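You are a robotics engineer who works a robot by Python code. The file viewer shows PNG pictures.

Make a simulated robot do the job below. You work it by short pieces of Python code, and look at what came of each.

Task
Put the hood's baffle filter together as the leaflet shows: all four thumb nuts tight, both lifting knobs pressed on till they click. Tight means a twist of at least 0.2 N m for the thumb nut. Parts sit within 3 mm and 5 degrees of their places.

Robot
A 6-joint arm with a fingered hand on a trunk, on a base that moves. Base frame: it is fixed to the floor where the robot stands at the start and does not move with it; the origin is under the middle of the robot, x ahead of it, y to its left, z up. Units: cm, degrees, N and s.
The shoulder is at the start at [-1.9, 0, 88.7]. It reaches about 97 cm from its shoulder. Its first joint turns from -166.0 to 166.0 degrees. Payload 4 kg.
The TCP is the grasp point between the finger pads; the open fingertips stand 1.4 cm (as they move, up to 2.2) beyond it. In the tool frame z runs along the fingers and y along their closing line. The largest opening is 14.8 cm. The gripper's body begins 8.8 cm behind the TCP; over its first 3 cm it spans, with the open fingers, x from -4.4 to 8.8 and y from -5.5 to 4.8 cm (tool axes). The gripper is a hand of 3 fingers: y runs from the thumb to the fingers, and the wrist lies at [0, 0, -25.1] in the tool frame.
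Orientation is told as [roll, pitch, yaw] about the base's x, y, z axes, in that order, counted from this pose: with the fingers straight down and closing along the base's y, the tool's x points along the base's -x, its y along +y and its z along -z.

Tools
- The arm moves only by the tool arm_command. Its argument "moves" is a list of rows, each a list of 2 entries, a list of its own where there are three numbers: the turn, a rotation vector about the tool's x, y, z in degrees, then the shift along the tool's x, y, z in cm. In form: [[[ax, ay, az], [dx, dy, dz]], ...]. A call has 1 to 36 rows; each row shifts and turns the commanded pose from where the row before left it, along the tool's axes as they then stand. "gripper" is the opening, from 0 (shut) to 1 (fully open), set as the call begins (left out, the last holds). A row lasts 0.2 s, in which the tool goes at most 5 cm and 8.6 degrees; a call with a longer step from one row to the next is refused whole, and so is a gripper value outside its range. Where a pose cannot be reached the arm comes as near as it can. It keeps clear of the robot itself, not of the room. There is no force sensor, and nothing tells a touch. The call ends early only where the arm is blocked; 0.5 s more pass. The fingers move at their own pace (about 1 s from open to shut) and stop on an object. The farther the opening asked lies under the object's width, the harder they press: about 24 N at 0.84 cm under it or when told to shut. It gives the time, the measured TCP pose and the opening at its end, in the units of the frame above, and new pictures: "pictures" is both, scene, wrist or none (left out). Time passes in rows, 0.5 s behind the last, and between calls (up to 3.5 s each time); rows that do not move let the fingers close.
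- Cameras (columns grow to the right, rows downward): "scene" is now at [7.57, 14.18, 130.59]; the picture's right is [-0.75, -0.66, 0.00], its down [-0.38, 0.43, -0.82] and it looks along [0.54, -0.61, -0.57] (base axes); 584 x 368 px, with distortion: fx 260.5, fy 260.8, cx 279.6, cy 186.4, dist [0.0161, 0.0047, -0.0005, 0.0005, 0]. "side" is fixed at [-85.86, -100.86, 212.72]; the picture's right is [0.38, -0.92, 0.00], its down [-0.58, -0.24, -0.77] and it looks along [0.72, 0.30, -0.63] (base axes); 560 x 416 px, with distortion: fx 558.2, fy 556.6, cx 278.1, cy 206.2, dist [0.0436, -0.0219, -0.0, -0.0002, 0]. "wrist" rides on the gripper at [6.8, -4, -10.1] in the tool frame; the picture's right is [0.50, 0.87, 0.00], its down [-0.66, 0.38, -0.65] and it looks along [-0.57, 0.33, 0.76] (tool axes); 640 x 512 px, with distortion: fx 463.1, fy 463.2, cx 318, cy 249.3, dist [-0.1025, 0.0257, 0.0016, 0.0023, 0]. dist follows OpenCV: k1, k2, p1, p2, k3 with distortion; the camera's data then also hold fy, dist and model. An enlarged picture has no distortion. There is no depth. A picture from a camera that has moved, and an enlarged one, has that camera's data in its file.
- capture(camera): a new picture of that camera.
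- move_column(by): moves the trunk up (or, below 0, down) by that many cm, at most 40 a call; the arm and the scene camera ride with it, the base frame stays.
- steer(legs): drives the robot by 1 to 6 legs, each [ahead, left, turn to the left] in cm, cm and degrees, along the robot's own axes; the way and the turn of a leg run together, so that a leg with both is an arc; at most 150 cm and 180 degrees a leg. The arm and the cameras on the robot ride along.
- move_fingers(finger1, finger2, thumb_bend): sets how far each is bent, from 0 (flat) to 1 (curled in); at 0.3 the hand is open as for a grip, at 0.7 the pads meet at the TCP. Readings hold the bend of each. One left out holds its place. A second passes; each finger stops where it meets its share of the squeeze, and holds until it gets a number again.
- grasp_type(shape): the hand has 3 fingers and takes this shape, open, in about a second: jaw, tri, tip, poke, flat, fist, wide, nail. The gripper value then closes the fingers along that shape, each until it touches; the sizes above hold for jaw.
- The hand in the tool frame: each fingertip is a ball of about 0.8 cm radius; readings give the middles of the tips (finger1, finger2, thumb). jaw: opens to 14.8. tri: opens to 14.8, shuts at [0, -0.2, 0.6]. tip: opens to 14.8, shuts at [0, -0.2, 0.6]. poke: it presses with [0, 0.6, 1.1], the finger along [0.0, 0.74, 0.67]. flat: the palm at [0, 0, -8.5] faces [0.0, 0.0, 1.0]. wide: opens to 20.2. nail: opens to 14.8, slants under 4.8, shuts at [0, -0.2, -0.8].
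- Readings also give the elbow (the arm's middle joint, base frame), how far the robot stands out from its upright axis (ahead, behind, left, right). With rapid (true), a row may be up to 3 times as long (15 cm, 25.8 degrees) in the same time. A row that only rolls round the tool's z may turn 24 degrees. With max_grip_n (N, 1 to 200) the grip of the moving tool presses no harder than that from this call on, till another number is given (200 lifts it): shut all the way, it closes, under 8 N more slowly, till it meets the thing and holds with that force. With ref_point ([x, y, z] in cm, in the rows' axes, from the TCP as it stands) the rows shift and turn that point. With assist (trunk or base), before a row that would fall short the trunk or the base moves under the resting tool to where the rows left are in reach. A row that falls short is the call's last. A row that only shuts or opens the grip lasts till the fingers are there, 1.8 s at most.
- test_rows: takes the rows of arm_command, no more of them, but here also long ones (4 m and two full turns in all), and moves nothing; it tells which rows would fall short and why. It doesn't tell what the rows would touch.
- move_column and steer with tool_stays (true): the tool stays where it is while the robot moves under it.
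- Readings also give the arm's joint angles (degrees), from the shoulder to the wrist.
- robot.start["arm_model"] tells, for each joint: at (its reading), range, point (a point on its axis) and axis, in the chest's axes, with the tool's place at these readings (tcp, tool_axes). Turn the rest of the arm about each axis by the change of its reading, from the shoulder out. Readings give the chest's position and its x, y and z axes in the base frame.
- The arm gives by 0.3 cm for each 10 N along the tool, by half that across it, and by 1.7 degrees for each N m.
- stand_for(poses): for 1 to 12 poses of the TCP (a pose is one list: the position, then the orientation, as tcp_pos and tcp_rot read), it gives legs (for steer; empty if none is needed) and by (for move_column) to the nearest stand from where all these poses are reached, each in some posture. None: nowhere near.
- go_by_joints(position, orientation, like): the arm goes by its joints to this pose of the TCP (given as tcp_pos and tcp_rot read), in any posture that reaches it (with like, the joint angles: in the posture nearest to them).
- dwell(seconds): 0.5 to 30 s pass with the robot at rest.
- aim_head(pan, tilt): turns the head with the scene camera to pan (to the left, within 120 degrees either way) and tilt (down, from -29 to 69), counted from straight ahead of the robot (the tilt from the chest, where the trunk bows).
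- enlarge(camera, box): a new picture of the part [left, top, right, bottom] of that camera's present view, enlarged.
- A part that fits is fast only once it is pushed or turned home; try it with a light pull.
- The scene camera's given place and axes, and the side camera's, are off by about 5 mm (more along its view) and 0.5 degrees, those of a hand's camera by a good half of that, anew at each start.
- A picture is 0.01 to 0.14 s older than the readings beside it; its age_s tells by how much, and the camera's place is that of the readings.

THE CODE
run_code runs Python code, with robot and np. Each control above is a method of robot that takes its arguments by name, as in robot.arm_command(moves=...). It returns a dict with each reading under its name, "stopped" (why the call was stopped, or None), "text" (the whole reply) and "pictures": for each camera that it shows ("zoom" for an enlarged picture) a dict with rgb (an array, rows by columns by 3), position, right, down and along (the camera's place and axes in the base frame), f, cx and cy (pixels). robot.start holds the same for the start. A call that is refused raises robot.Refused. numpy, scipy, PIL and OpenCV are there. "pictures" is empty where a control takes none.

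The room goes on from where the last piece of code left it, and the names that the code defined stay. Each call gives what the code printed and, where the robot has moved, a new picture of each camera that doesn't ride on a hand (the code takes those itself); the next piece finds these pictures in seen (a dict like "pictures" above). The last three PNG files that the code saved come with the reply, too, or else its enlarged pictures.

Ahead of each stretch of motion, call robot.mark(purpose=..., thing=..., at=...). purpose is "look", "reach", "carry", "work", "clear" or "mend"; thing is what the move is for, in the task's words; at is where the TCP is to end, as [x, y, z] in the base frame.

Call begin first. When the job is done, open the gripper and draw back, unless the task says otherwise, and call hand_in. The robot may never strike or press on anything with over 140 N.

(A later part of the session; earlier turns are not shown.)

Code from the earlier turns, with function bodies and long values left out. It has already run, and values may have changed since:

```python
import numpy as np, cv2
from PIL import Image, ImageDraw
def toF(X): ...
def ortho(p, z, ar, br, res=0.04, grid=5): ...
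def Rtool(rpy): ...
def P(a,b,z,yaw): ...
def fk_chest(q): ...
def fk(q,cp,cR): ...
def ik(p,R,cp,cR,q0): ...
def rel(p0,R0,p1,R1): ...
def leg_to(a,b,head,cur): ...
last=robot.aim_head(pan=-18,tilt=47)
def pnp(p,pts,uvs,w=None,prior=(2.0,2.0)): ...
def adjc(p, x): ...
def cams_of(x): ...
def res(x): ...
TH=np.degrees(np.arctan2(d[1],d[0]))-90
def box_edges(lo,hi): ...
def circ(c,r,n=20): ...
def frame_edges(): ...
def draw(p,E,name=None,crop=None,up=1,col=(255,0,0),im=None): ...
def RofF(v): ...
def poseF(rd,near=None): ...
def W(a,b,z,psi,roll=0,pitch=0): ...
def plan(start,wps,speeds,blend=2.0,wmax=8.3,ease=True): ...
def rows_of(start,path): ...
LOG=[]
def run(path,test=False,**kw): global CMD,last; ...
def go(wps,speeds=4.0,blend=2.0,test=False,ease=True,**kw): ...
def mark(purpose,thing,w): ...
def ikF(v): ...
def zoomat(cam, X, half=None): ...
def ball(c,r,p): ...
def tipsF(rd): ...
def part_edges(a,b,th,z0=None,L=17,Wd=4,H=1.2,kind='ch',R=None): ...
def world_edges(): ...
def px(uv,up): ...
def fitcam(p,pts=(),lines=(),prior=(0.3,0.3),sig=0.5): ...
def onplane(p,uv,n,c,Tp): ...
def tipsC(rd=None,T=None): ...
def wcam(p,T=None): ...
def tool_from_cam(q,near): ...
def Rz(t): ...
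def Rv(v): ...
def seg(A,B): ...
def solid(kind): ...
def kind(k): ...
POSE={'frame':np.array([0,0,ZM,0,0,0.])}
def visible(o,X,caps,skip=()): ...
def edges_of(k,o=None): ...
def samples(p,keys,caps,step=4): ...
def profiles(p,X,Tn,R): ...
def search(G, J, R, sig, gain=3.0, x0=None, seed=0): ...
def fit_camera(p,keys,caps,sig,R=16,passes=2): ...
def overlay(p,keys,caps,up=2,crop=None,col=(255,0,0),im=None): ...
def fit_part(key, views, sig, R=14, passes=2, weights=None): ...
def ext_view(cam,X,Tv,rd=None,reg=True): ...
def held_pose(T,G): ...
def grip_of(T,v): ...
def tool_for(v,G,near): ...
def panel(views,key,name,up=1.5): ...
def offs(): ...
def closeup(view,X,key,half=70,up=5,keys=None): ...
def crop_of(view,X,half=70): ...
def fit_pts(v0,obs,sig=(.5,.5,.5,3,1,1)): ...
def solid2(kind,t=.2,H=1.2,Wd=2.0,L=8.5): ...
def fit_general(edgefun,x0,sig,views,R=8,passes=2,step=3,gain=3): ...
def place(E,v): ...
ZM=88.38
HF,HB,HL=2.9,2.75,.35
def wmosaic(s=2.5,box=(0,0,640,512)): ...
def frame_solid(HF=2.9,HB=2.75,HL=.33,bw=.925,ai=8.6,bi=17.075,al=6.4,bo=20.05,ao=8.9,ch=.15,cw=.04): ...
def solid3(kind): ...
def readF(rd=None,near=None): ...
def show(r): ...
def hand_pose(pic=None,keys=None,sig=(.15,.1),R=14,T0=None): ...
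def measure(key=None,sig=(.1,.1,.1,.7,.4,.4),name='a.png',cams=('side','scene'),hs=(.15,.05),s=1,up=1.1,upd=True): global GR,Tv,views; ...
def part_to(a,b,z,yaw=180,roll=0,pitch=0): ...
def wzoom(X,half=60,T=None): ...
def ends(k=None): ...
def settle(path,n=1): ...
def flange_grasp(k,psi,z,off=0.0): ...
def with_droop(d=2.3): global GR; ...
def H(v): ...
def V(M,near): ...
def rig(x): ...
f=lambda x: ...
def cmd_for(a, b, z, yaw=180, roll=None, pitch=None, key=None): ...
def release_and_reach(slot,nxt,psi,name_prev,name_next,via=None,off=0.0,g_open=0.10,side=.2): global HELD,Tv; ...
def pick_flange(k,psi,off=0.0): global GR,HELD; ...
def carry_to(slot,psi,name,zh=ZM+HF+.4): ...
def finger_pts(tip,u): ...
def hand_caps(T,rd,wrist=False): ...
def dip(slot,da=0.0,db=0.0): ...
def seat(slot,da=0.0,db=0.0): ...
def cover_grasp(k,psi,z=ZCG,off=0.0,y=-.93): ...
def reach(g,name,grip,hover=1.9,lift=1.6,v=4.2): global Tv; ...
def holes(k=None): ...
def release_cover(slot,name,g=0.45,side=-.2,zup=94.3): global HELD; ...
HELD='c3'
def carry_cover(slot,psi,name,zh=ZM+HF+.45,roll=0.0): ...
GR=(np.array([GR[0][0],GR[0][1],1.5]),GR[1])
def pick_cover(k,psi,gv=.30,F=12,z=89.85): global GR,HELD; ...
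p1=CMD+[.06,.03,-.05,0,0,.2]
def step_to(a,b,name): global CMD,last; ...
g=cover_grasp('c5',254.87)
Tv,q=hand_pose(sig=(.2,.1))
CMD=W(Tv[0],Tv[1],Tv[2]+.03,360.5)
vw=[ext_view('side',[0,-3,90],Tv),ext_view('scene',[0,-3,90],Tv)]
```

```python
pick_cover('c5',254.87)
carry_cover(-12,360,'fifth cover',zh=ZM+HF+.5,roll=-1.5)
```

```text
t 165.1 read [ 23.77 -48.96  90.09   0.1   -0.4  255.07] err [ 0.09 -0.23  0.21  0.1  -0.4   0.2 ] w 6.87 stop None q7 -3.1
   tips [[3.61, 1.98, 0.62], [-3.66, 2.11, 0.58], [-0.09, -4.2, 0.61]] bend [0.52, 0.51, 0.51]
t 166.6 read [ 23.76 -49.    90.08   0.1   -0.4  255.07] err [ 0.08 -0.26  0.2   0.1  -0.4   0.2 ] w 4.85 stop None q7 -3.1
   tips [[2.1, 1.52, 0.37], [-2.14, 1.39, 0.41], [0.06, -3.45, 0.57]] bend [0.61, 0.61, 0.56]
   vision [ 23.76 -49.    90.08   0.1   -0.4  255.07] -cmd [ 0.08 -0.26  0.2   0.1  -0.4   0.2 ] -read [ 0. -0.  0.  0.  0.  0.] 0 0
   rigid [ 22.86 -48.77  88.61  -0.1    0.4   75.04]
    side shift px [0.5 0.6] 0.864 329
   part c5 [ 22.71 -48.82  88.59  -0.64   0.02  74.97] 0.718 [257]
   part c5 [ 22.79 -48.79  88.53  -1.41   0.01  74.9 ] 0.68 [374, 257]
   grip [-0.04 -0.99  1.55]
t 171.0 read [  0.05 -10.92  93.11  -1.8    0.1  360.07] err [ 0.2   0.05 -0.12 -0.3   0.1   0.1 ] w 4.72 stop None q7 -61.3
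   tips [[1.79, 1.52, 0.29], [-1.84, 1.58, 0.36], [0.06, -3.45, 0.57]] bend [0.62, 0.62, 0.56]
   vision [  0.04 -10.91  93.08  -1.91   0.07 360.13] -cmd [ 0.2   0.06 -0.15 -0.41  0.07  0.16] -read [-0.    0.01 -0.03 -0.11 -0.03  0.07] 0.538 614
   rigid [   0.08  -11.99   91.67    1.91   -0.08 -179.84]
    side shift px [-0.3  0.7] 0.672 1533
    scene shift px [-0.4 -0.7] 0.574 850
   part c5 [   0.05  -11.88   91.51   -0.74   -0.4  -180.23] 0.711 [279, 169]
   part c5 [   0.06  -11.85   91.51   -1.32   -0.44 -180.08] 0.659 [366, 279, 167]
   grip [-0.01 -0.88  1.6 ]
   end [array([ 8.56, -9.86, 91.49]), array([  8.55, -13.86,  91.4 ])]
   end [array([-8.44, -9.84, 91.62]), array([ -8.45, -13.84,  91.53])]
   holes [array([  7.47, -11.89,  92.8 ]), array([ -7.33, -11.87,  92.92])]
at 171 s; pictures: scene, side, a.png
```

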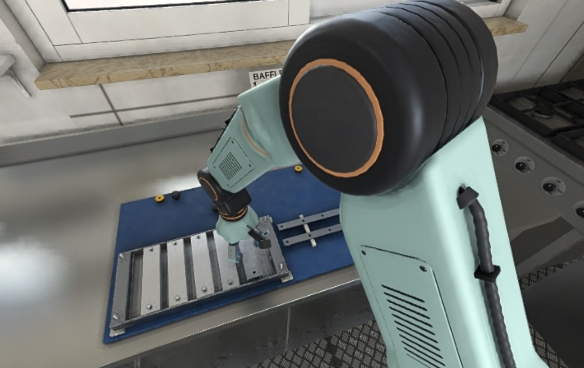

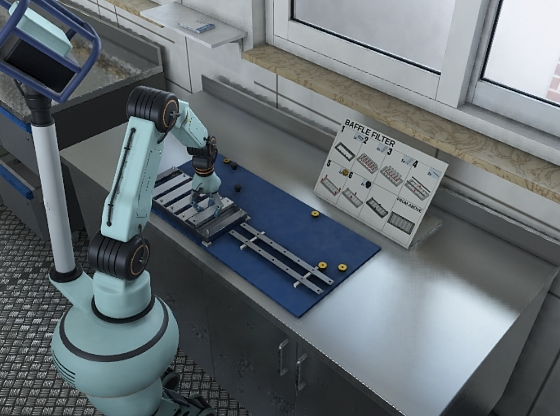

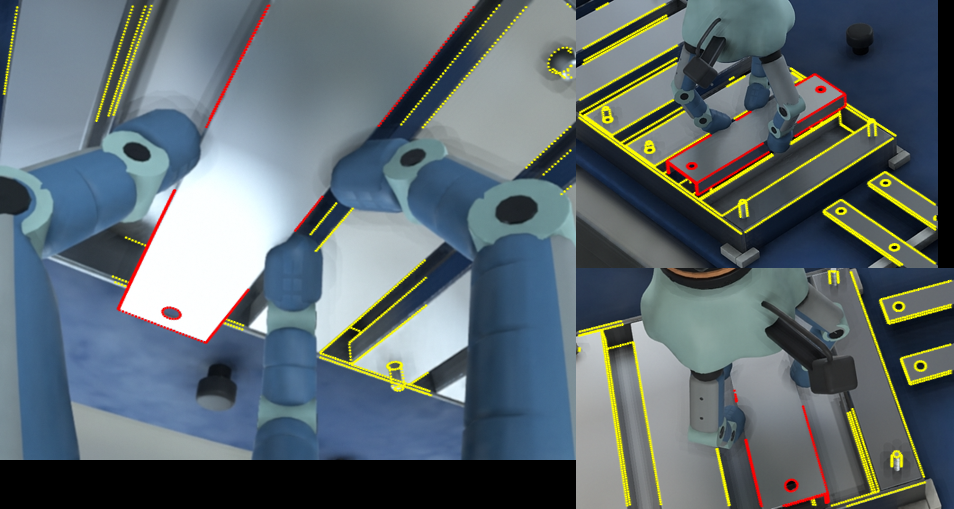

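```python
POSE[HELD]=np.array([.055,-11.865,91.51,-1.0,-.42,179.85])
p1=cmd_for(0.01,-11.98,91.47,180)
run([p1,p1],pictures='wrist'); measure(s=1,sig=(.1,.1,.1,1,.5,.5),up=.9); ends(); holes()
```

```text
t 171.6 read [ -0.15 -10.96  93.13  -1.8    0.   360.07] err [ 0.05  0.12 -0.06 -0.3  -0.   -0.05] w 4.72 stop None q7 -61.3
   tips [[1.79, 1.52, 0.29], [-1.84, 1.58, 0.36], [0.06, -3.45, 0.57]] bend [0.62, 0.62, 0.56]
   vision [ -0.05 -11.03  93.    -1.87  -0.01 360.09] -cmd [ 0.15  0.05 -0.19 -0.37 -0.01 -0.02] -read [ 0.1  -0.07 -0.13 -0.07 -0.01  0.03] 0.54 646
   rigid [ -0.03 -11.97  91.42  -1.36  -0.35 179.88]
    side shift px [-0.2  0.7] 0.675 1522
    scene shift px [-0.3 -0.5] 0.575 854
   part c5 [ -0.05 -12.01  91.44  -0.81  -0.3  179.72] 0.719 [280, 175]
   part c5 [ -0.04 -11.97  91.43  -1.42  -0.35 179.9 ] 0.657 [366, 280, 171]
   grip [-0.   -0.89  1.6 ]
   end [array([ 8.46, -9.99, 91.43]), array([  8.45, -13.99,  91.33])]
   end [array([-8.54, -9.96, 91.53]), array([ -8.55, -13.96,  91.43])]
   holes [array([  7.36, -12.02,  92.73]), array([ -7.44, -11.99,  92.83])]
at 172 s; pictures: scene, side, a.png
```

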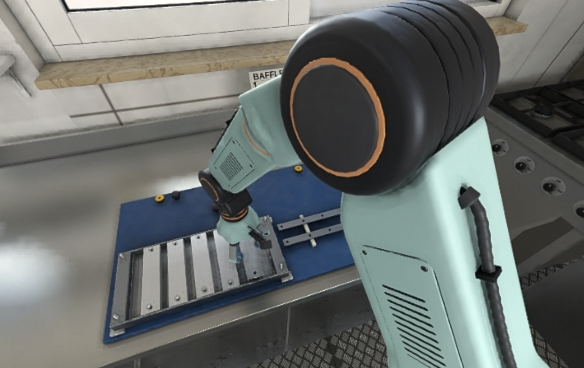

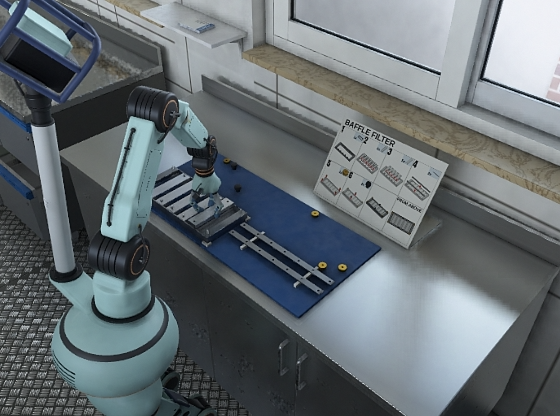

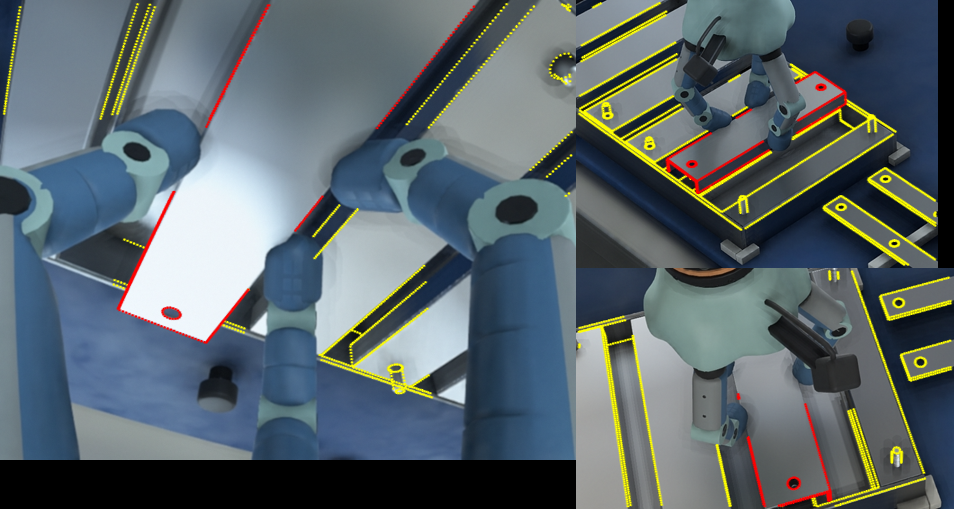

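```python
p1=CMD+[.04,0.01,-.03,0,0,.1]
run([p1,p1+[0,0,-.25,0,0,0],p1+[0,0,-.55,0,0,0],p1+[0,0,-.85,0,0,0]],pictures='wrist'); measure(s=1,sig=(.1,.1,.1,1,1.5,.5),up=.9); ends(); holes()
```

```text
t 172.9 read [ -0.17 -11.13  92.34  -1.8    0.   360.07] err [-0.01 -0.05  0.03 -0.3  -0.   -0.15] w 4.76 stop None q7 -61.3
   tips [[1.79, 1.52, 0.29], [-1.84, 1.58, 0.36], [0.06, -3.45, 0.57]] bend [0.62, 0.62, 0.56]
   vision [ -0.1  -11.17  92.28  -1.87  -0.01 360.09] -cmd [ 0.06 -0.1  -0.03 -0.37 -0.01 -0.12] -read [ 0.07 -0.04 -0.06 -0.07 -0.01  0.03] 0.537 605
   rigid [ -0.09 -12.11  90.71  -1.42  -0.36 179.9 ]
    side shift px [-0.1  0.3] 0.684 1436
    scene shift px [-0.4 -0.5] 0.58 867
   part c5 [ -0.09 -12.13  90.73  -0.58  -1.27 179.79] 0.682 [272, 169]
   part c5 [ -0.09 -12.11  90.73  -1.15  -1.23 179.93] 0.631 [373, 272, 167]
   grip [-0.01 -0.88  1.58]
   end [array([  8.41, -10.12,  90.59]), array([  8.41, -14.12,  90.51])]
   end [array([ -8.58, -10.1 ,  90.95]), array([ -8.59, -14.09,  90.87])]
   holes [array([  7.34, -12.14,  91.92]), array([ -7.46, -12.12,  92.24])]
at 173 s; pictures: scene, side, a.png
```

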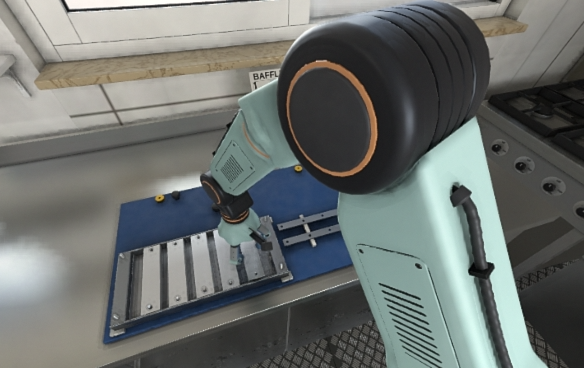

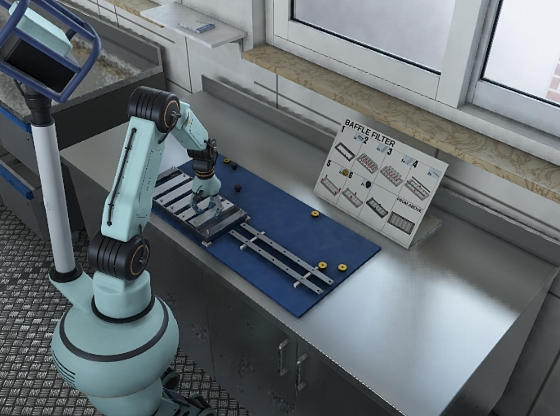

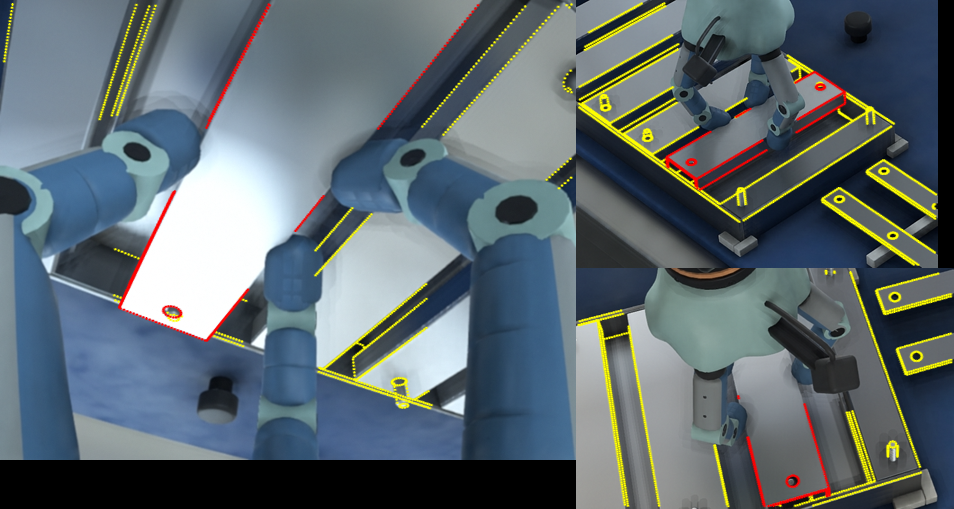

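```python
import inspect
p=CMD+[.07,.11,0,0,0,0]
mark('carry','fifth cover',p-[0,0,.78,0,0,0])
run([p-[0,0,.05,0,0,0],p-[0,0,.4,0,0,0],p-[0,0,.78,0,0,0]],pictures='wrist')
measure(s=2,sig=(.1,.1,.25,1.5,.7,.4),up=.9); ends(); holes()
```

```text
t 174.0 read [ -0.14 -10.98  91.61  -1.8    0.   360.07] err [-0.05 -0.01  0.08 -0.3  -0.   -0.15] w 4.75 stop None q7 -61.0
   tips [[1.79, 1.52, 0.29], [-1.84, 1.58, 0.36], [0.06, -3.45, 0.57]] bend [0.62, 0.62, 0.56]
   vision [ -0.24 -11.02  91.6   -1.97   0.12 360.08] -cmd [-0.15 -0.05  0.07 -0.47  0.12 -0.14] -read [-0.1  -0.04 -0.01 -0.17  0.12  0.01] 0.485 1359
   rigid [ -0.24 -11.95  90.05  -1.05  -1.35 179.92]
    side shift px [-0.2  0.5] 0.677 1468
    scene shift px [-0.3 -0.4] 0.579 841
   part c5 [  0.02 -11.95  89.98  -0.57   0.23 179.74] 0.711 [253, 157]
   part c5 [ -0.01 -11.95  89.98  -0.07  -0.12 179.9 ] 0.62 [744, 254, 160]
   grip [-0.23 -0.88  1.65]
   end [array([ 8.49, -9.96, 89.97]), array([  8.48, -13.96,  89.96])]
   end [array([-8.51, -9.93, 90.  ]), array([ -8.52, -13.93,  90.  ])]
   holes [array([  7.39, -11.96,  91.32]), array([ -7.41, -11.94,  91.35])]
at 174 s; pictures: scene, side, a.png
```

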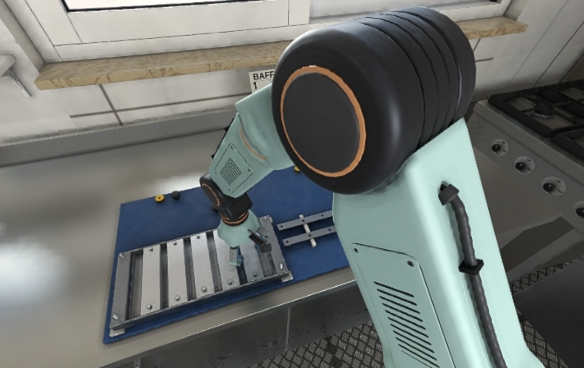

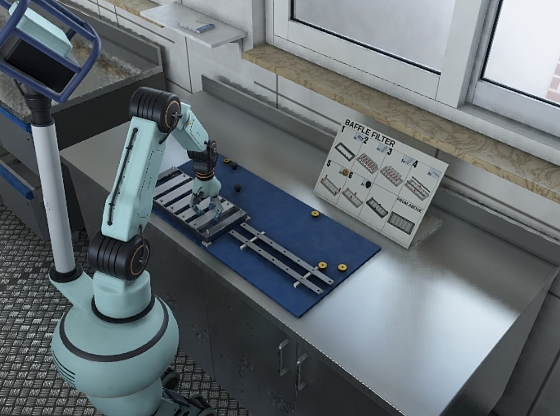

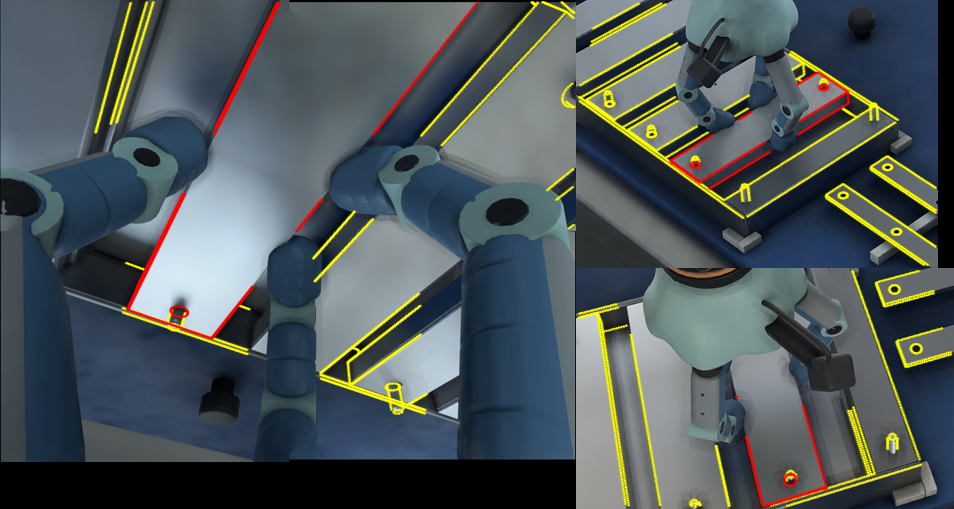

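```python
def bar_grasp(k,psi=270,z=90.3,y=-.6):
    v=POSE[k]; R=RofF(W(0,0,0,psi)); p=v[:3]-R@[0,y,0]; return W(p[0],p[1],z,psi)
g=bar_grasp('b1'); print(g, ikF(g), ikF(W(8,0,93,270)), ikF(W(-6.8,0,93,270)))
release_cover(-12,'fifth cover',g=0.42,side=-.05)
reach(g,'first bar',0.338,hover=1.9,lift=1.7)
for k in ('b1','b2'):
    old=POSE[k].copy()
    fit_part(k,[(hand_pose()[1],hand_caps(Tv,last,True))],(.05,.05,.05,.1,.1,.1)); print(k,old.round(2),POSE[k].round(2)); POSE[k]=old
```

```text
[  5.57448516 -41.36085648  90.3          0.           0.         270.        ] (array([ 16.3,  30.4,   0. , 104.5,   3.4,  38. , -18.6]), np.float64(0.0)) (array([-29. ,  37.4,   0. ,  85.9,  -4.6,  50.3,  32. ]), np.float64(0.0)) (array([-38.2,  23.6,   0. , 114.2,  -7.6,  36.6,  44.4]), np.float64(0.0))
t 176.0 read [ -0.18 -10.98  94.36  -0.2   -0.1  360.27] err [-0.08  0.03  0.06 -0.2  -0.1   0.05] w 6.36 stop None q7 -64.1
   tips [[3.4, 1.81, 0.6], [-3.39, 1.9, 0.59], [-0.01, -3.9, 0.6]] bend [0.53, 0.53, 0.53]
t 179.2 read [  5.63 -41.44  92.23  -0.3    0.2  270.27] err [ 0.06 -0.08  0.03 -0.3   0.2   0.27] w 4.98 stop None q7 -18.6
   tips [[2.8, 1.75, 0.56], [-2.97, 1.71, 0.49], [-0.06, -3.33, 0.66]] bend [0.57, 0.56, 0.56]
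   vision [  5.75 -41.35  92.09  -0.26   0.11 270.31] -cmd [ 0.18  0.01 -0.11 -0.26  0.11  0.31] -read [ 0.12  0.09 -0.14  0.04 -0.09  0.05] 0.508 974
   vision [  5.75 -41.35  92.09  -0.26   0.11 270.31] -cmd [ 0.18  0.01 -0.11 -0.26  0.11  0.31] -read [ 0.12  0.09 -0.14  0.04 -0.09  0.05] 0.508 974
   part b1 [  4.95 -41.29  89.64  -0.09  -0.09  90.01] 0.522 [713]
b1 [  4.97 -41.36  89.55   0.     0.    90.  ] [  4.95 -41.29  89.64  -0.09  -0.09  90.01]
   vision [  5.75 -41.35  92.09  -0.26   0.11 270.31] -cmd [ 0.18  0.01 -0.11 -0.26  0.11  0.31] -read [ 0.12  0.09 -0.14  0.04 -0.09  0.05] 0.508 974
   part b2 [ -0.17 -41.28  89.6    0.02  -0.    89.94] 0.526 [138]
b2 [ -0.19 -41.29  89.55   0.     0.    89.98] [ -0.17 -41.28  89.6    0.02  -0.    89.94]
at 179 s; pictures: scene, side, a.png
```

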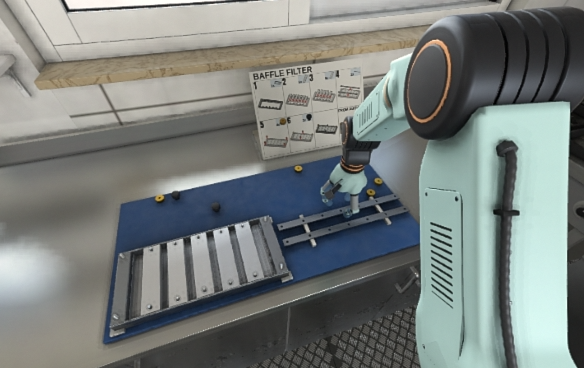

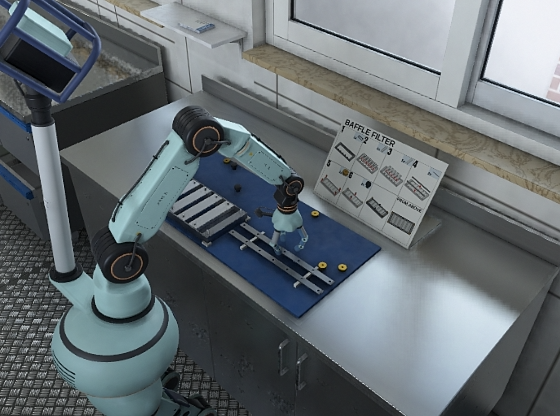

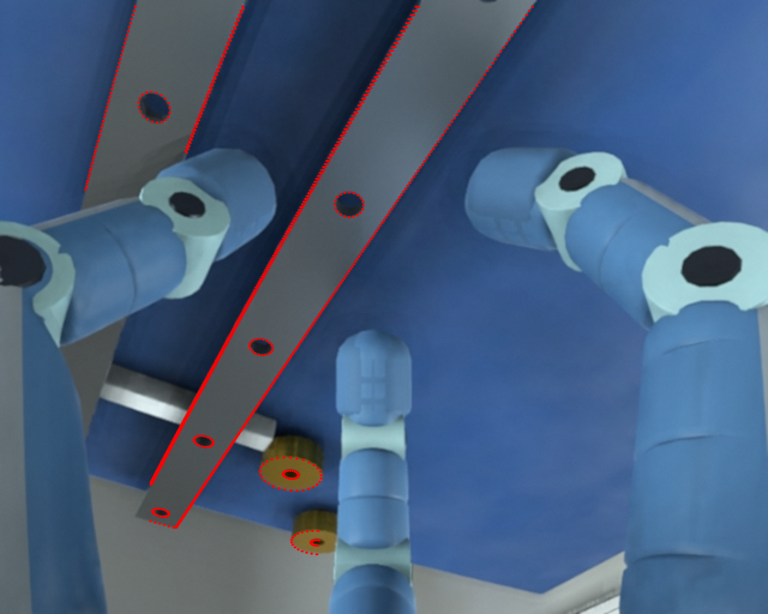

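```python
def pick_bar(k,gv=.13,F=12,z=90.3):
    global HELD,GR
    e=Tv-CMD; e[3:]=0; e[2]=np.clip(e[2],-.03,.1)
    g=bar_grasp(k,z=z)
    go([g-e+[0,0,1.2,0,0,0],g-e],[.7,.6],blend=0,ease=False)
    run([g-e]*3,gripper=gv,max_grip_n=F,pictures='wrist')
    HELD=k; GR=grip_of(g,POSE[k])
    measure(cams=('side',),sig=(.15,.15,.05,.7,.2,.4),up=.9)
pick_bar('b1'); holes()
```

```text
t 180.2 read [  5.44 -41.58  90.36  -0.3    0.2  270.27] err [ 0.04 -0.2   0.03 -0.3   0.2   0.27] w 4.98 stop None q7 -18.8
   tips [[2.8, 1.75, 0.56], [-2.97, 1.71, 0.49], [-0.06, -3.33, 0.66]] bend [0.57, 0.56, 0.56]
t 181.7 read [  5.6  -41.5   90.68  -0.3    0.1  270.27] err [ 0.2  -0.13  0.35 -0.3   0.1   0.27] w 2.42 stop None q7 -18.7
   tips [[0.71, 0.77, 0.25], [-0.8, 0.74, 0.08], [0.03, -1.59, 0.29]] bend [0.71, 0.7, 0.64]
   vision [  5.55 -41.43  90.63  -0.23   0.03 270.28] -cmd [ 0.15 -0.05  0.3  -0.23  0.03  0.28] -read [-0.06  0.08 -0.05  0.07 -0.07  0.02] 0.53 249
   rigid [  4.94 -41.43  89.89   0.23  -0.03  90.28]
    side shift px [0.3 0.5] 0.757 622
   part b1 [  4.65 -41.56  89.85  -2.45   0.01  90.01] 0.695 [596]
   part b1 [  4.83 -41.39  89.62  -3.06  -0.07  90.07] 0.598 [532, 600]
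   grip [ 0.04 -0.71  1.01]
   holes [array([  4.84, -59.99,  89.9 ]), array([  4.82, -41.39,  89.92]), array([  4.8 , -22.79,  89.94])]
at 182 s; pictures: scene, side, a.png
```

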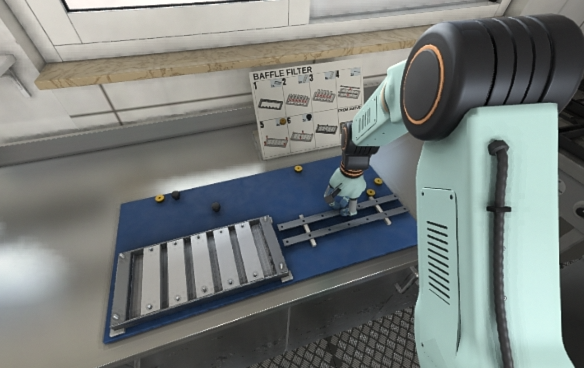

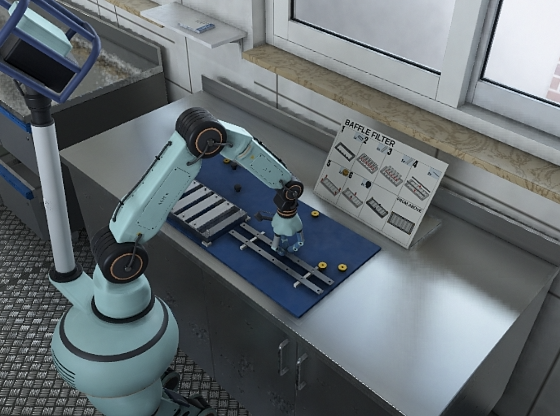

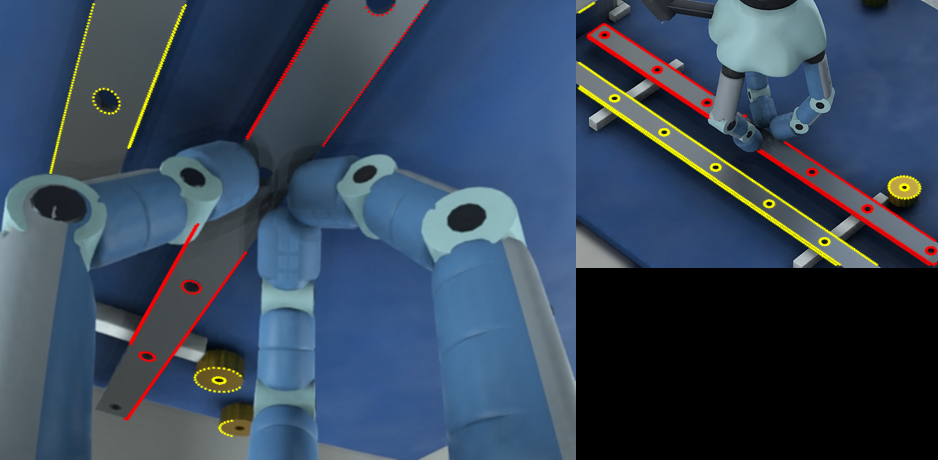

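```python
print(last['text'])
print([k for k in last])
kb=[k for k in last if 'bend' in k]; print(kb)
D=[]
for c,rd in LOG:
    try:
        t=tipsC(rd,readF(rd)) if False else None
    except Exception as e: pass
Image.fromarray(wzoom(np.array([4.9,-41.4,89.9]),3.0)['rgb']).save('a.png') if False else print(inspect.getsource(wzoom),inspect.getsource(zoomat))
```

```text
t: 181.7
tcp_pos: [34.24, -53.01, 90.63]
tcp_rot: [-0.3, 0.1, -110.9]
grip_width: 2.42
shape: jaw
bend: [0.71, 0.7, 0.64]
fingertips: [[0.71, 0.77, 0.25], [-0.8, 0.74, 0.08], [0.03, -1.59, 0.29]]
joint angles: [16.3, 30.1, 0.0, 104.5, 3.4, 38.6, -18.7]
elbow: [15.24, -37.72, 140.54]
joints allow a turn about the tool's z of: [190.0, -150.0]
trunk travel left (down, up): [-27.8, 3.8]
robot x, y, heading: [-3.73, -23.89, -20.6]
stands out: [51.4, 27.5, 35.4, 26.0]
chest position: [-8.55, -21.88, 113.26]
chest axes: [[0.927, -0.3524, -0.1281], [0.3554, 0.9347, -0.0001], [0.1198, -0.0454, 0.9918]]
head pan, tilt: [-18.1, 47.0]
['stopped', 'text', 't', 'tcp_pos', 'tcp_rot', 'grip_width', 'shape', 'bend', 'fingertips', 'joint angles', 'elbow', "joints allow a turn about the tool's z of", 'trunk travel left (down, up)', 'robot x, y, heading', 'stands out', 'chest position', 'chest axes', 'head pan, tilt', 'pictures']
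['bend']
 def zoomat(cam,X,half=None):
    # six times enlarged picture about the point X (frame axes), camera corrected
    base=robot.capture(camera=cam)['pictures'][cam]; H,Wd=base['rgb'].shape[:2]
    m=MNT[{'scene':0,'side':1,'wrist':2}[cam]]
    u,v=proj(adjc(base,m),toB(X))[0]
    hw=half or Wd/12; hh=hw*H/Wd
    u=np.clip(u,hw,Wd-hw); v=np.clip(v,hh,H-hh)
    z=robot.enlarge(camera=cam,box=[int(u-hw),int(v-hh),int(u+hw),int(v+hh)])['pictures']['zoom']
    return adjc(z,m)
at 182 s; pictures: none, as the robot has not moved
```

```python
seenk=set()
for c,rd in LOG:
    key=(tuple(rd['bend']),round(rd['grip_width'],1))
    if key in seenk: continue
    seenk.add(key)
    t=np.array(rd['fingertips']); print(rd['t'],rd['grip_width'],rd['bend'],np.hypot(t[:,0],t[:,1]).round(2),t[:,2], t[:2,1])
z=wzoom(np.array([4.9,-41.4,89.9]),110); z2=zoomat('side',np.array([4.9,-41.4,90.3]),25); z3=zoomat('scene',np.array([4.9,-41.4,90.3]),25)
ims=[Image.fromarray(i['rgb']).resize((600,int(600*i['rgb'].shape[0]/i['rgb'].shape[1]))) for i in (z,z2,z3)]
h=max(i.size[1] for i in ims); o=Image.new('RGB',(1800,h)); [o.paste(i,(600*k,0)) for k,i in enumerate(ims)]; o.save('a.png')
```

```text
14.8 1.61 [0.66, 0.66, 0.66] [1.52 1.66 1.6 ] [0.6  0.58 0.62] [0.78 0.8 ]
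17.9 1.75 [0.66, 0.66, 0.65] [1.52 1.66 1.39] [0.6  0.58 0.52] [0.78 0.8 ]
19.2 0.3 [0.71, 0.71, 0.69] [0.61 0.74 0.79] [0.46 0.49 0.48] [0.43 0.4 ]
23.9 0.24 [0.71, 0.71, 0.69] [0.61 0.74 0.79] [0.46 0.49 0.48] [0.43 0.4 ]
29.5 1.38 [0.66, 0.66, 0.66] [1.4  1.53 1.45] [0.67 0.63 0.57] [0.7  0.81]
39.1 0.15 [0.71, 0.71, 0.69] [0.59 0.63 0.87] [0.44 0.45 0.57] [0.31 0.4 ]
43.0 1.49 [0.66, 0.66, 0.66] [1.51 1.46 1.58] [0.58 0.63 0.6 ] [0.81 0.78]
47.4 0.12 [0.7, 0.7, 0.69] [0.77 0.75 0.91] [0.6  0.63 0.63] [0.52 0.44]
53.9 1.34 [0.66, 0.66, 0.66] [1.51 1.49 1.53] [0.57 0.61 0.64] [0.81 0.74]
59.4 0.11 [0.7, 0.71, 0.7] [0.81 0.8  0.84] [0.52 0.48 0.57] [0.54 0.5 ]
63.1 0.11 [0.71, 0.71, 0.7] [0.75 0.76 0.84] [0.46 0.36 0.57] [0.43 0.52]
83.7 1.35 [0.66, 0.66, 0.67] [1.5  1.48 1.44] [0.69 0.6  0.62] [0.76 0.76]
89.3 0.25 [0.71, 0.7, 0.69] [0.83 0.71 0.69] [0.51 0.42 0.48] [0.51 0.5 ]
97.3 1.19 [0.67, 0.67, 0.67] [1.29 1.37 1.47] [0.58 0.56 0.61] [0.6  0.69]
100.6 6.86 [0.52, 0.52, 0.52] [4.29 4.28 4.1 ] [0.6  0.59 0.68] [2.11 2.09]
103.2 5.09 [0.57, 0.59, 0.55] [3.27 2.81 3.54] [0.51 0.49 0.72] [1.73 1.53]
107.1 4.58 [0.65, 0.66, 0.55] [2.07 1.83 3.68] [0.28 0.18 0.68] [1.28 1.34]
107.8 4.52 [0.65, 0.65, 0.55] [2.07 1.92 3.68] [0.28 0.31 0.68] [1.28 1.28]
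108.9 4.74 [0.65, 0.66, 0.54] [2.16 1.83 3.83] [0.15 0.19 0.67] [1.3  1.21]
109.5 4.69 [0.64, 0.66, 0.55] [2.16 1.83 3.83] [0.15 0.29 0.67] [1.3 1.2]
111.3 4.69 [0.64, 0.65, 0.54] [2.16 1.89 3.82] [0.15 0.28 0.59] [1.3  1.28]
112.7 7.0 [0.51, 0.51, 0.51] [4.26 4.38 4.24] [0.51 0.65 0.56] [2.19 2.17]
118.2 4.84 [0.61, 0.61, 0.55] [2.59 2.63 3.59] [0.32 0.42 0.64] [1.57 1.59]
121.7 4.95 [0.59, 0.59, 0.55] [2.89 2.86 3.59] [0.48 0.52 0.64] [1.7 1.7]
123.9 4.97 [0.58, 0.58, 0.56] [3.05 3.07 3.62] [0.55 0.49 0.7 ] [1.82 1.74]
124.8 4.97 [0.59, 0.59, 0.56] [2.9  2.86 3.58] [0.49 0.49 0.61] [1.81 1.64]
126.9 6.29 [0.53, 0.53, 0.53] [3.94 3.95 3.88] [0.66 0.62 0.54] [2.02 2.05]
133.1 4.78 [0.62, 0.62, 0.56] [2.37 2.44 3.29] [0.3  0.29 0.62] [1.52 1.53]
143.0 6.27 [0.52, 0.53, 0.53] [3.97 4.03 3.96] [0.66 0.6  0.57] [2.03 1.97]
146.4 6.82 [0.51, 0.52, 0.52] [4.13 4.13 4.36] [0.6  0.64 0.64] [2.12 2.04]
148.8 4.95 [0.62, 0.62, 0.55] [2.54 2.56 3.45] [0.32 0.32 0.57] [1.67 1.61]
152.9 4.69 [0.62, 0.62, 0.56] [2.48 2.54 3.45] [0.41 0.33 0.57] [1.67 1.65]
153.5 4.72 [0.63, 0.62, 0.56] [2.45 2.37 3.45] [0.24 0.33 0.57] [1.64 1.58]
158.3 6.24 [0.53, 0.54, 0.53] [3.87 3.79 3.96] [0.63 0.65 0.59] [2.07 1.94]
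163.9 6.87 [0.52, 0.51, 0.51] [4.12 4.22 4.2 ] [0.62 0.58 0.61] [1.98 2.11]
166.6 4.85 [0.61, 0.61, 0.56] [2.59 2.55 3.45] [0.37 0.41 0.57] [1.52 1.39]
176.0 6.36 [0.53, 0.53, 0.53] [3.85 3.89 3.9 ] [0.6  0.59 0.6 ] [1.81 1.9 ]
179.2 4.98 [0.57, 0.56, 0.56] [3.3  3.43 3.33] [0.56 0.49 0.66] [1.75 1.71]
181.7 2.42 [0.71, 0.7, 0.64] [1.05 1.09 1.59] [0.25 0.08 0.29] [0.77 0.74]
at 182 s; pictures: a.png
```

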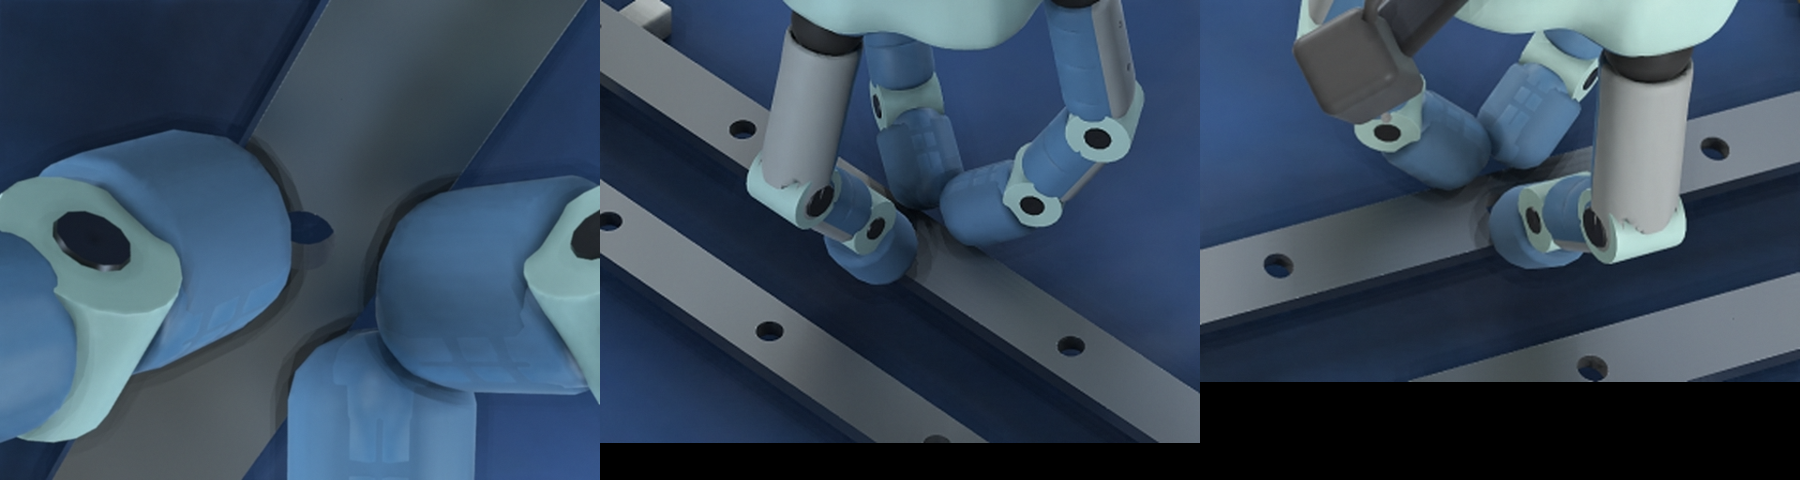

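```python
HELD=None
POSE['b1']=np.array([4.85,-41.39,89.55,0,0,90.05])
g=bar_grasp('b1',z=90.05); e=np.array([.08,-.05,0,0,0,0]); ge=g-e
mark('mend','first bar',g)
p=CMD+[0,0,.45,0,0,0]
run([p,p,ge+[0,0,.5,0,0,0],ge],gripper=.32,pictures='wrist')
measure('b1',cams=('side',),sig=(.15,.15,.02,.1,.1,.4),up=.9)
```

```text
t 182.9 read [  5.46 -41.4   90.14  -0.2    0.2  270.27] err [ 0.09 -0.06  0.09 -0.2   0.2   0.27] w 4.65 stop None q7 -18.9
   tips [[2.77, 1.56, 0.57], [-2.63, 1.47, 0.58], [-0.02, -3.15, 0.61]] bend [0.57, 0.57, 0.58]
   vision [  5.45 -41.4   90.06  -0.12   0.1  270.27] -cmd [ 0.08 -0.06  0.01 -0.12  0.1   0.27] -read [-0.02 -0.   -0.08  0.08 -0.1   0.  ] 0.53 210
    side shift px [-0.3  0.8] 0.667 1269
   part b1 [  4.8  -41.38  89.56  -0.11  -0.11  90.11] 0.761 [645]
   part b1 [  4.75 -41.4   89.61  -0.14  -0.05  90.04] 0.608 [791, 652]
at 183 s; pictures: scene, side, a.png
```

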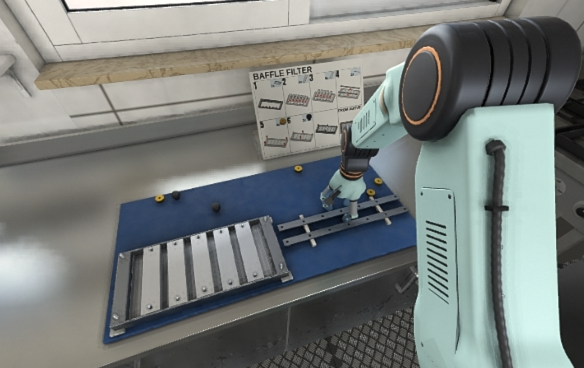

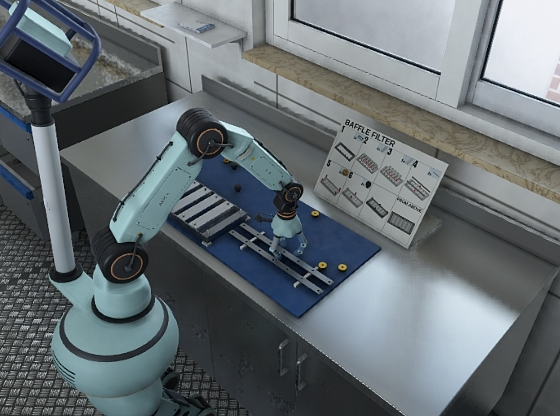

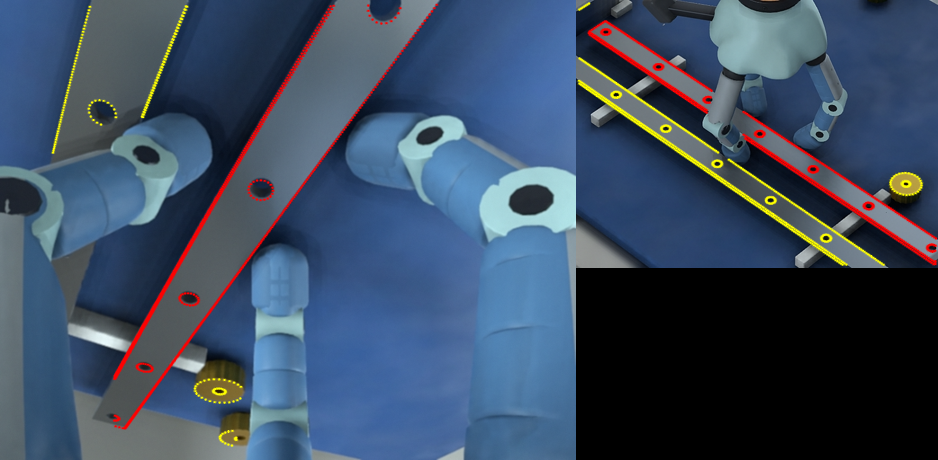

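```python
def fingers(f1,f2,th):
    global last
    last=robot.move_fingers(finger1=f1,finger2=f2,thumb_bend=th); LOG.append((CMD.copy(),last)); show(last)
mark('reach','first bar',CMD)
fingers(.62,.62,.66)
HELD='b1'; GR=grip_of(Tv,POSE['b1'])
measure(cams=('side',),sig=(.15,.15,.1,2,.3,.4),up=.9); holes()
```

```text
t 184.2 read [  5.45 -41.4   90.19  -0.2    0.2  270.27] err [ 0.08 -0.06  0.14 -0.2   0.2   0.27] w 2.22 stop None q7 -18.9
   tips [[1.98, 1.45, 0.73], [-2.04, 1.44, 0.69], [0.0, -1.72, 0.72]] bend [0.61, 0.61, 0.66]
   vision [  5.39 -41.39  90.07  -0.11   0.1  270.29] -cmd [ 0.02 -0.05  0.02 -0.11  0.1   0.29] -read [-0.06  0.01 -0.12  0.09 -0.1   0.02] 0.54 246
   rigid [  4.7  -41.39  89.61  -0.15  -0.04  90.06]
    side shift px [0.4 0.5] 0.746 633
   part b1 [  5.07 -41.49  89.72  -0.25   0.01  90.16] 0.727 [609]
   part b1 [  5.18 -41.38  89.58  -0.38  -0.07  90.22] 0.604 [693, 595]
   grip [ 0.01 -0.21  0.49]
   holes [array([  5.25, -59.98,  89.86]), array([  5.18, -41.38,  89.88]), array([  5.11, -22.78,  89.9 ])]
at 184 s; pictures: scene, side, a.png
```

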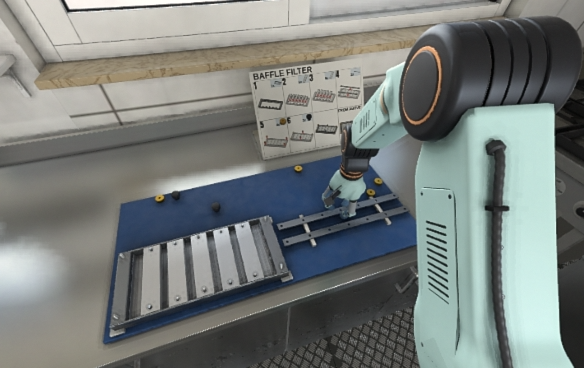

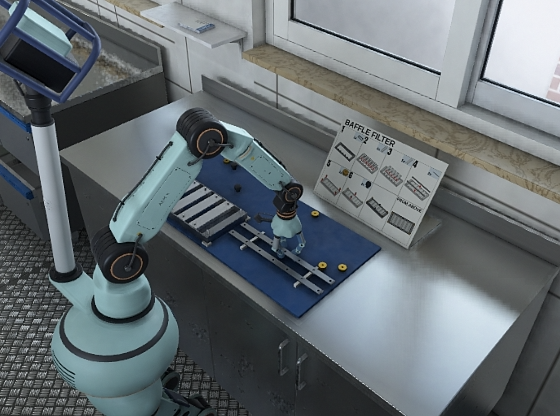

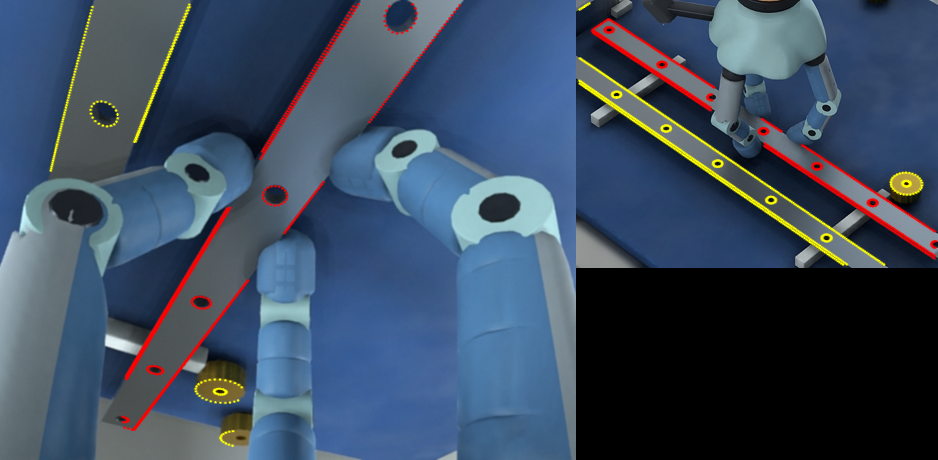

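```python
mark('carry','first bar',W(7.6,0,92.4,270))
go([CMD+[0,0,2.5,0,0,0]],1.0,pictures='wrist')
measure(cams=('side',),sig=(.15,.15,.2,2,1,.4),up=.9); holes()
```

```text
t 185.3 read [  5.41 -41.25  92.63  -0.2    0.1  270.27] err [ 0.04  0.09  0.08 -0.2   0.1   0.27] w 2.14 stop None q7 -18.4
   tips [[1.98, 1.45, 0.73], [-2.04, 1.44, 0.69], [0.0, -1.72, 0.72]] bend [0.61, 0.61, 0.66]
   vision [  5.44 -41.23  92.39  -0.13   0.03 270.27] -cmd [ 0.07  0.11 -0.16 -0.13  0.03  0.27] -read [ 0.03  0.02 -0.24  0.07 -0.07  0.  ] 0.552 239
   rigid [  5.23 -41.22  91.9   -0.36   0.    90.2 ]
    side shift px [0.4 0.5] 0.764 604
   part b1 [  5.22 -41.21  91.93   0.53  -0.27  90.39] 0.727 [606]
   part b1 [  5.21 -41.2   91.94   0.71  -0.24  90.36] 0.554 [702, 608]
   grip [ 0.03 -0.23  0.45]
   holes [array([  5.33, -59.8 ,  92.16]), array([  5.21, -41.21,  92.24]), array([  5.1 , -22.61,  92.31])]
at 185 s; pictures: scene, side, a.png
```

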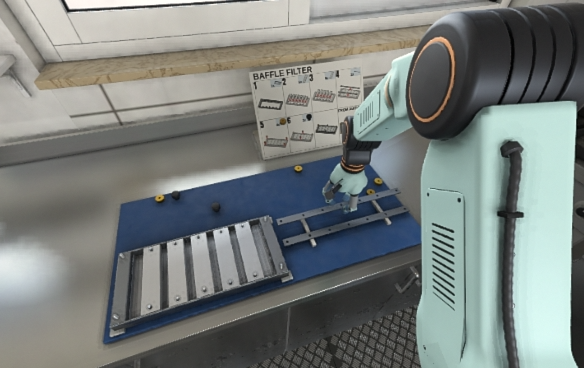

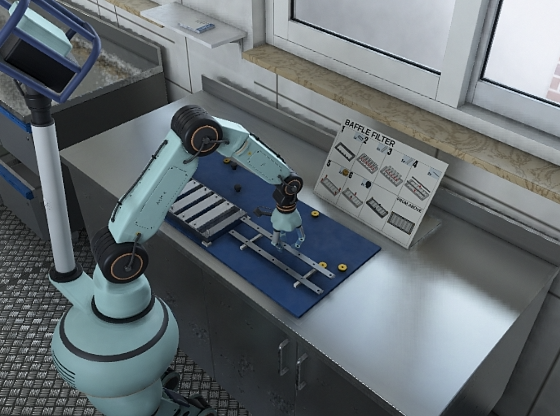

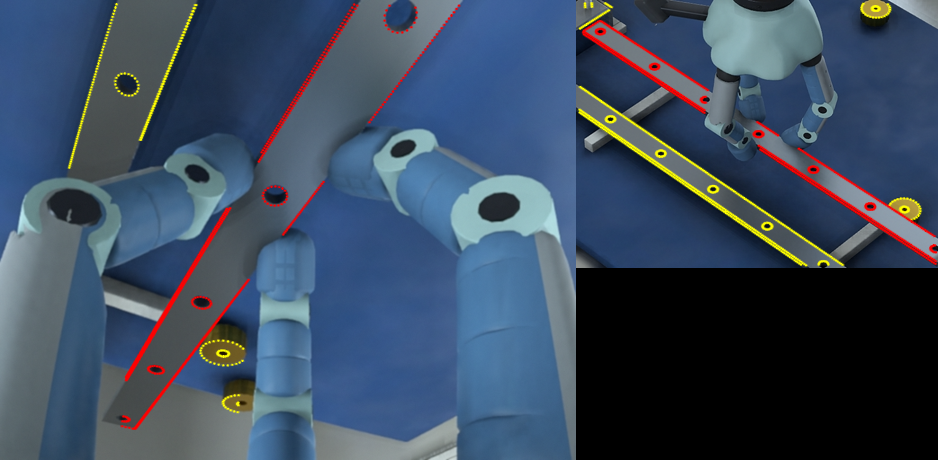

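```python
def carry_bar(a,name,zh=93.6):
    hov=cmd_for(a,0,zh,yaw=90); hov[3:5]=0; hov[2]=zh+GR[0][2]
    mark('carry',name,hov-[0,0,1.3,0,0,0])
    l=CMD.copy(); l[2]=hov[2]+2.0; l[1]+=2.0
    print(hov.round(2))
    run(settle(plan(CMD,[l,hov+[0,0,2.0,0,0,0],hov],[1.6,3.4,.9],blend=[2.0,1.2,0])),pictures='wrist')
    measure(s=2,sig=(.15,.15,.15,1.5,.5,.4),up=.9); holes()
carry_bar(7.4,'first bar')
```

```text
[  7.56  -0.14  94.05   0.     0.   269.64]
t 189.3 read [  7.66  -0.26  93.9   -0.1   -0.2  269.57] err [ 0.1  -0.12 -0.15 -0.1  -0.2  -0.07] w 2.15 stop None q7 32.8
   tips [[1.96, 1.22, 0.65], [-1.95, 1.32, 0.67], [0.0, -1.72, 0.72]] bend [0.61, 0.61, 0.66]
   vision [  7.68  -0.12  93.86  -0.18  -0.16 269.83] -cmd [ 0.12  0.01 -0.19 -0.18 -0.16  0.2 ] -read [ 0.01  0.13 -0.04 -0.08  0.04  0.27] 0.498 551
   rigid [ 7.45 -0.1  93.41  0.76 -0.05 89.93]
    side shift px [-0.4  0.2] 0.63 1310
    scene shift px [0.5 0.4] 0.547 600
   part b1 [ 7.54 -0.05 93.36  0.39  0.11 90.36] 0.619 [490, 285]
   part b1 [ 7.47 -0.08 93.4   0.61  0.25 89.93] 0.423 [1367, 494, 286]
   grip [ 0.05 -0.21  0.46]
   holes [array([  7.45, -18.68,  93.78]), array([ 7.47, -0.08, 93.7 ]), array([ 7.49, 18.52, 93.62])]
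at 189 s; pictures: scene, side, a.png
```

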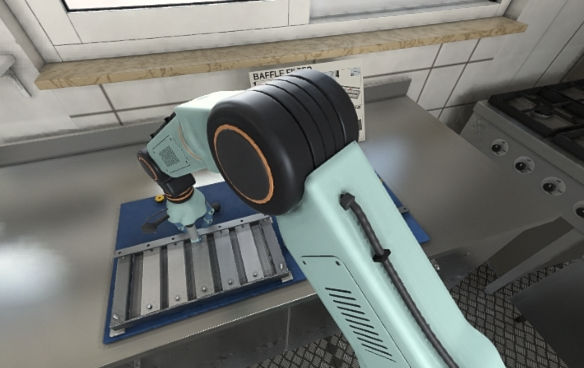

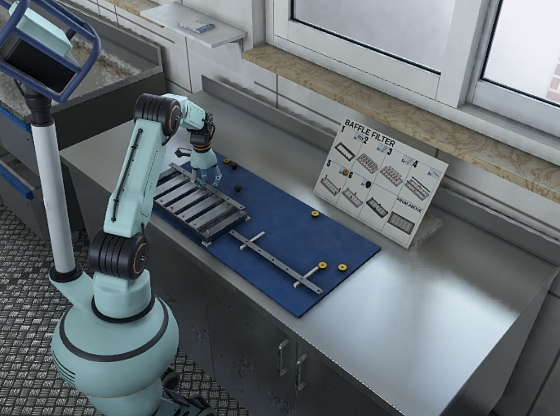

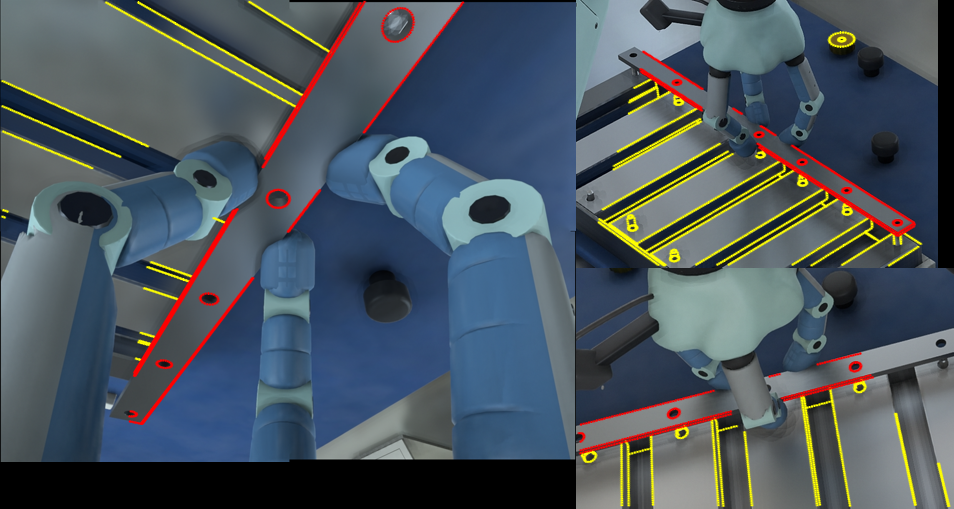

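```python
def endviews(a,key,half=(14,14),name='a.png',z=93.0):
    rows=[]
    for b in (18.6,-18.6):
        ims=[]
        for cam,hf in (('side',half[0]),('scene',half[1]),('wrist',40)):
            X=np.array([a,b,z])
            try:
                p=wzoom(X,hf) if cam=='wrist' else zoomat(cam,X,hf)
            except Exception as e: print(cam,e); continue
            im=Image.fromarray(p['rgb']); ims.append(np.array(im.resize((int(400*im.size[0]/im.size[1]),400),Image.LANCZOS)))
        rows.append(np.hstack(ims))
    w=max(r.shape[1] for r in rows); Image.fromarray(np.vstack([np.pad(r,((0,0),(0,w-r.shape[1]),(0,0))) for r in rows])).save(name)
endviews(7.4,'b1')
```

```text
at 189 s; pictures: a.png
```

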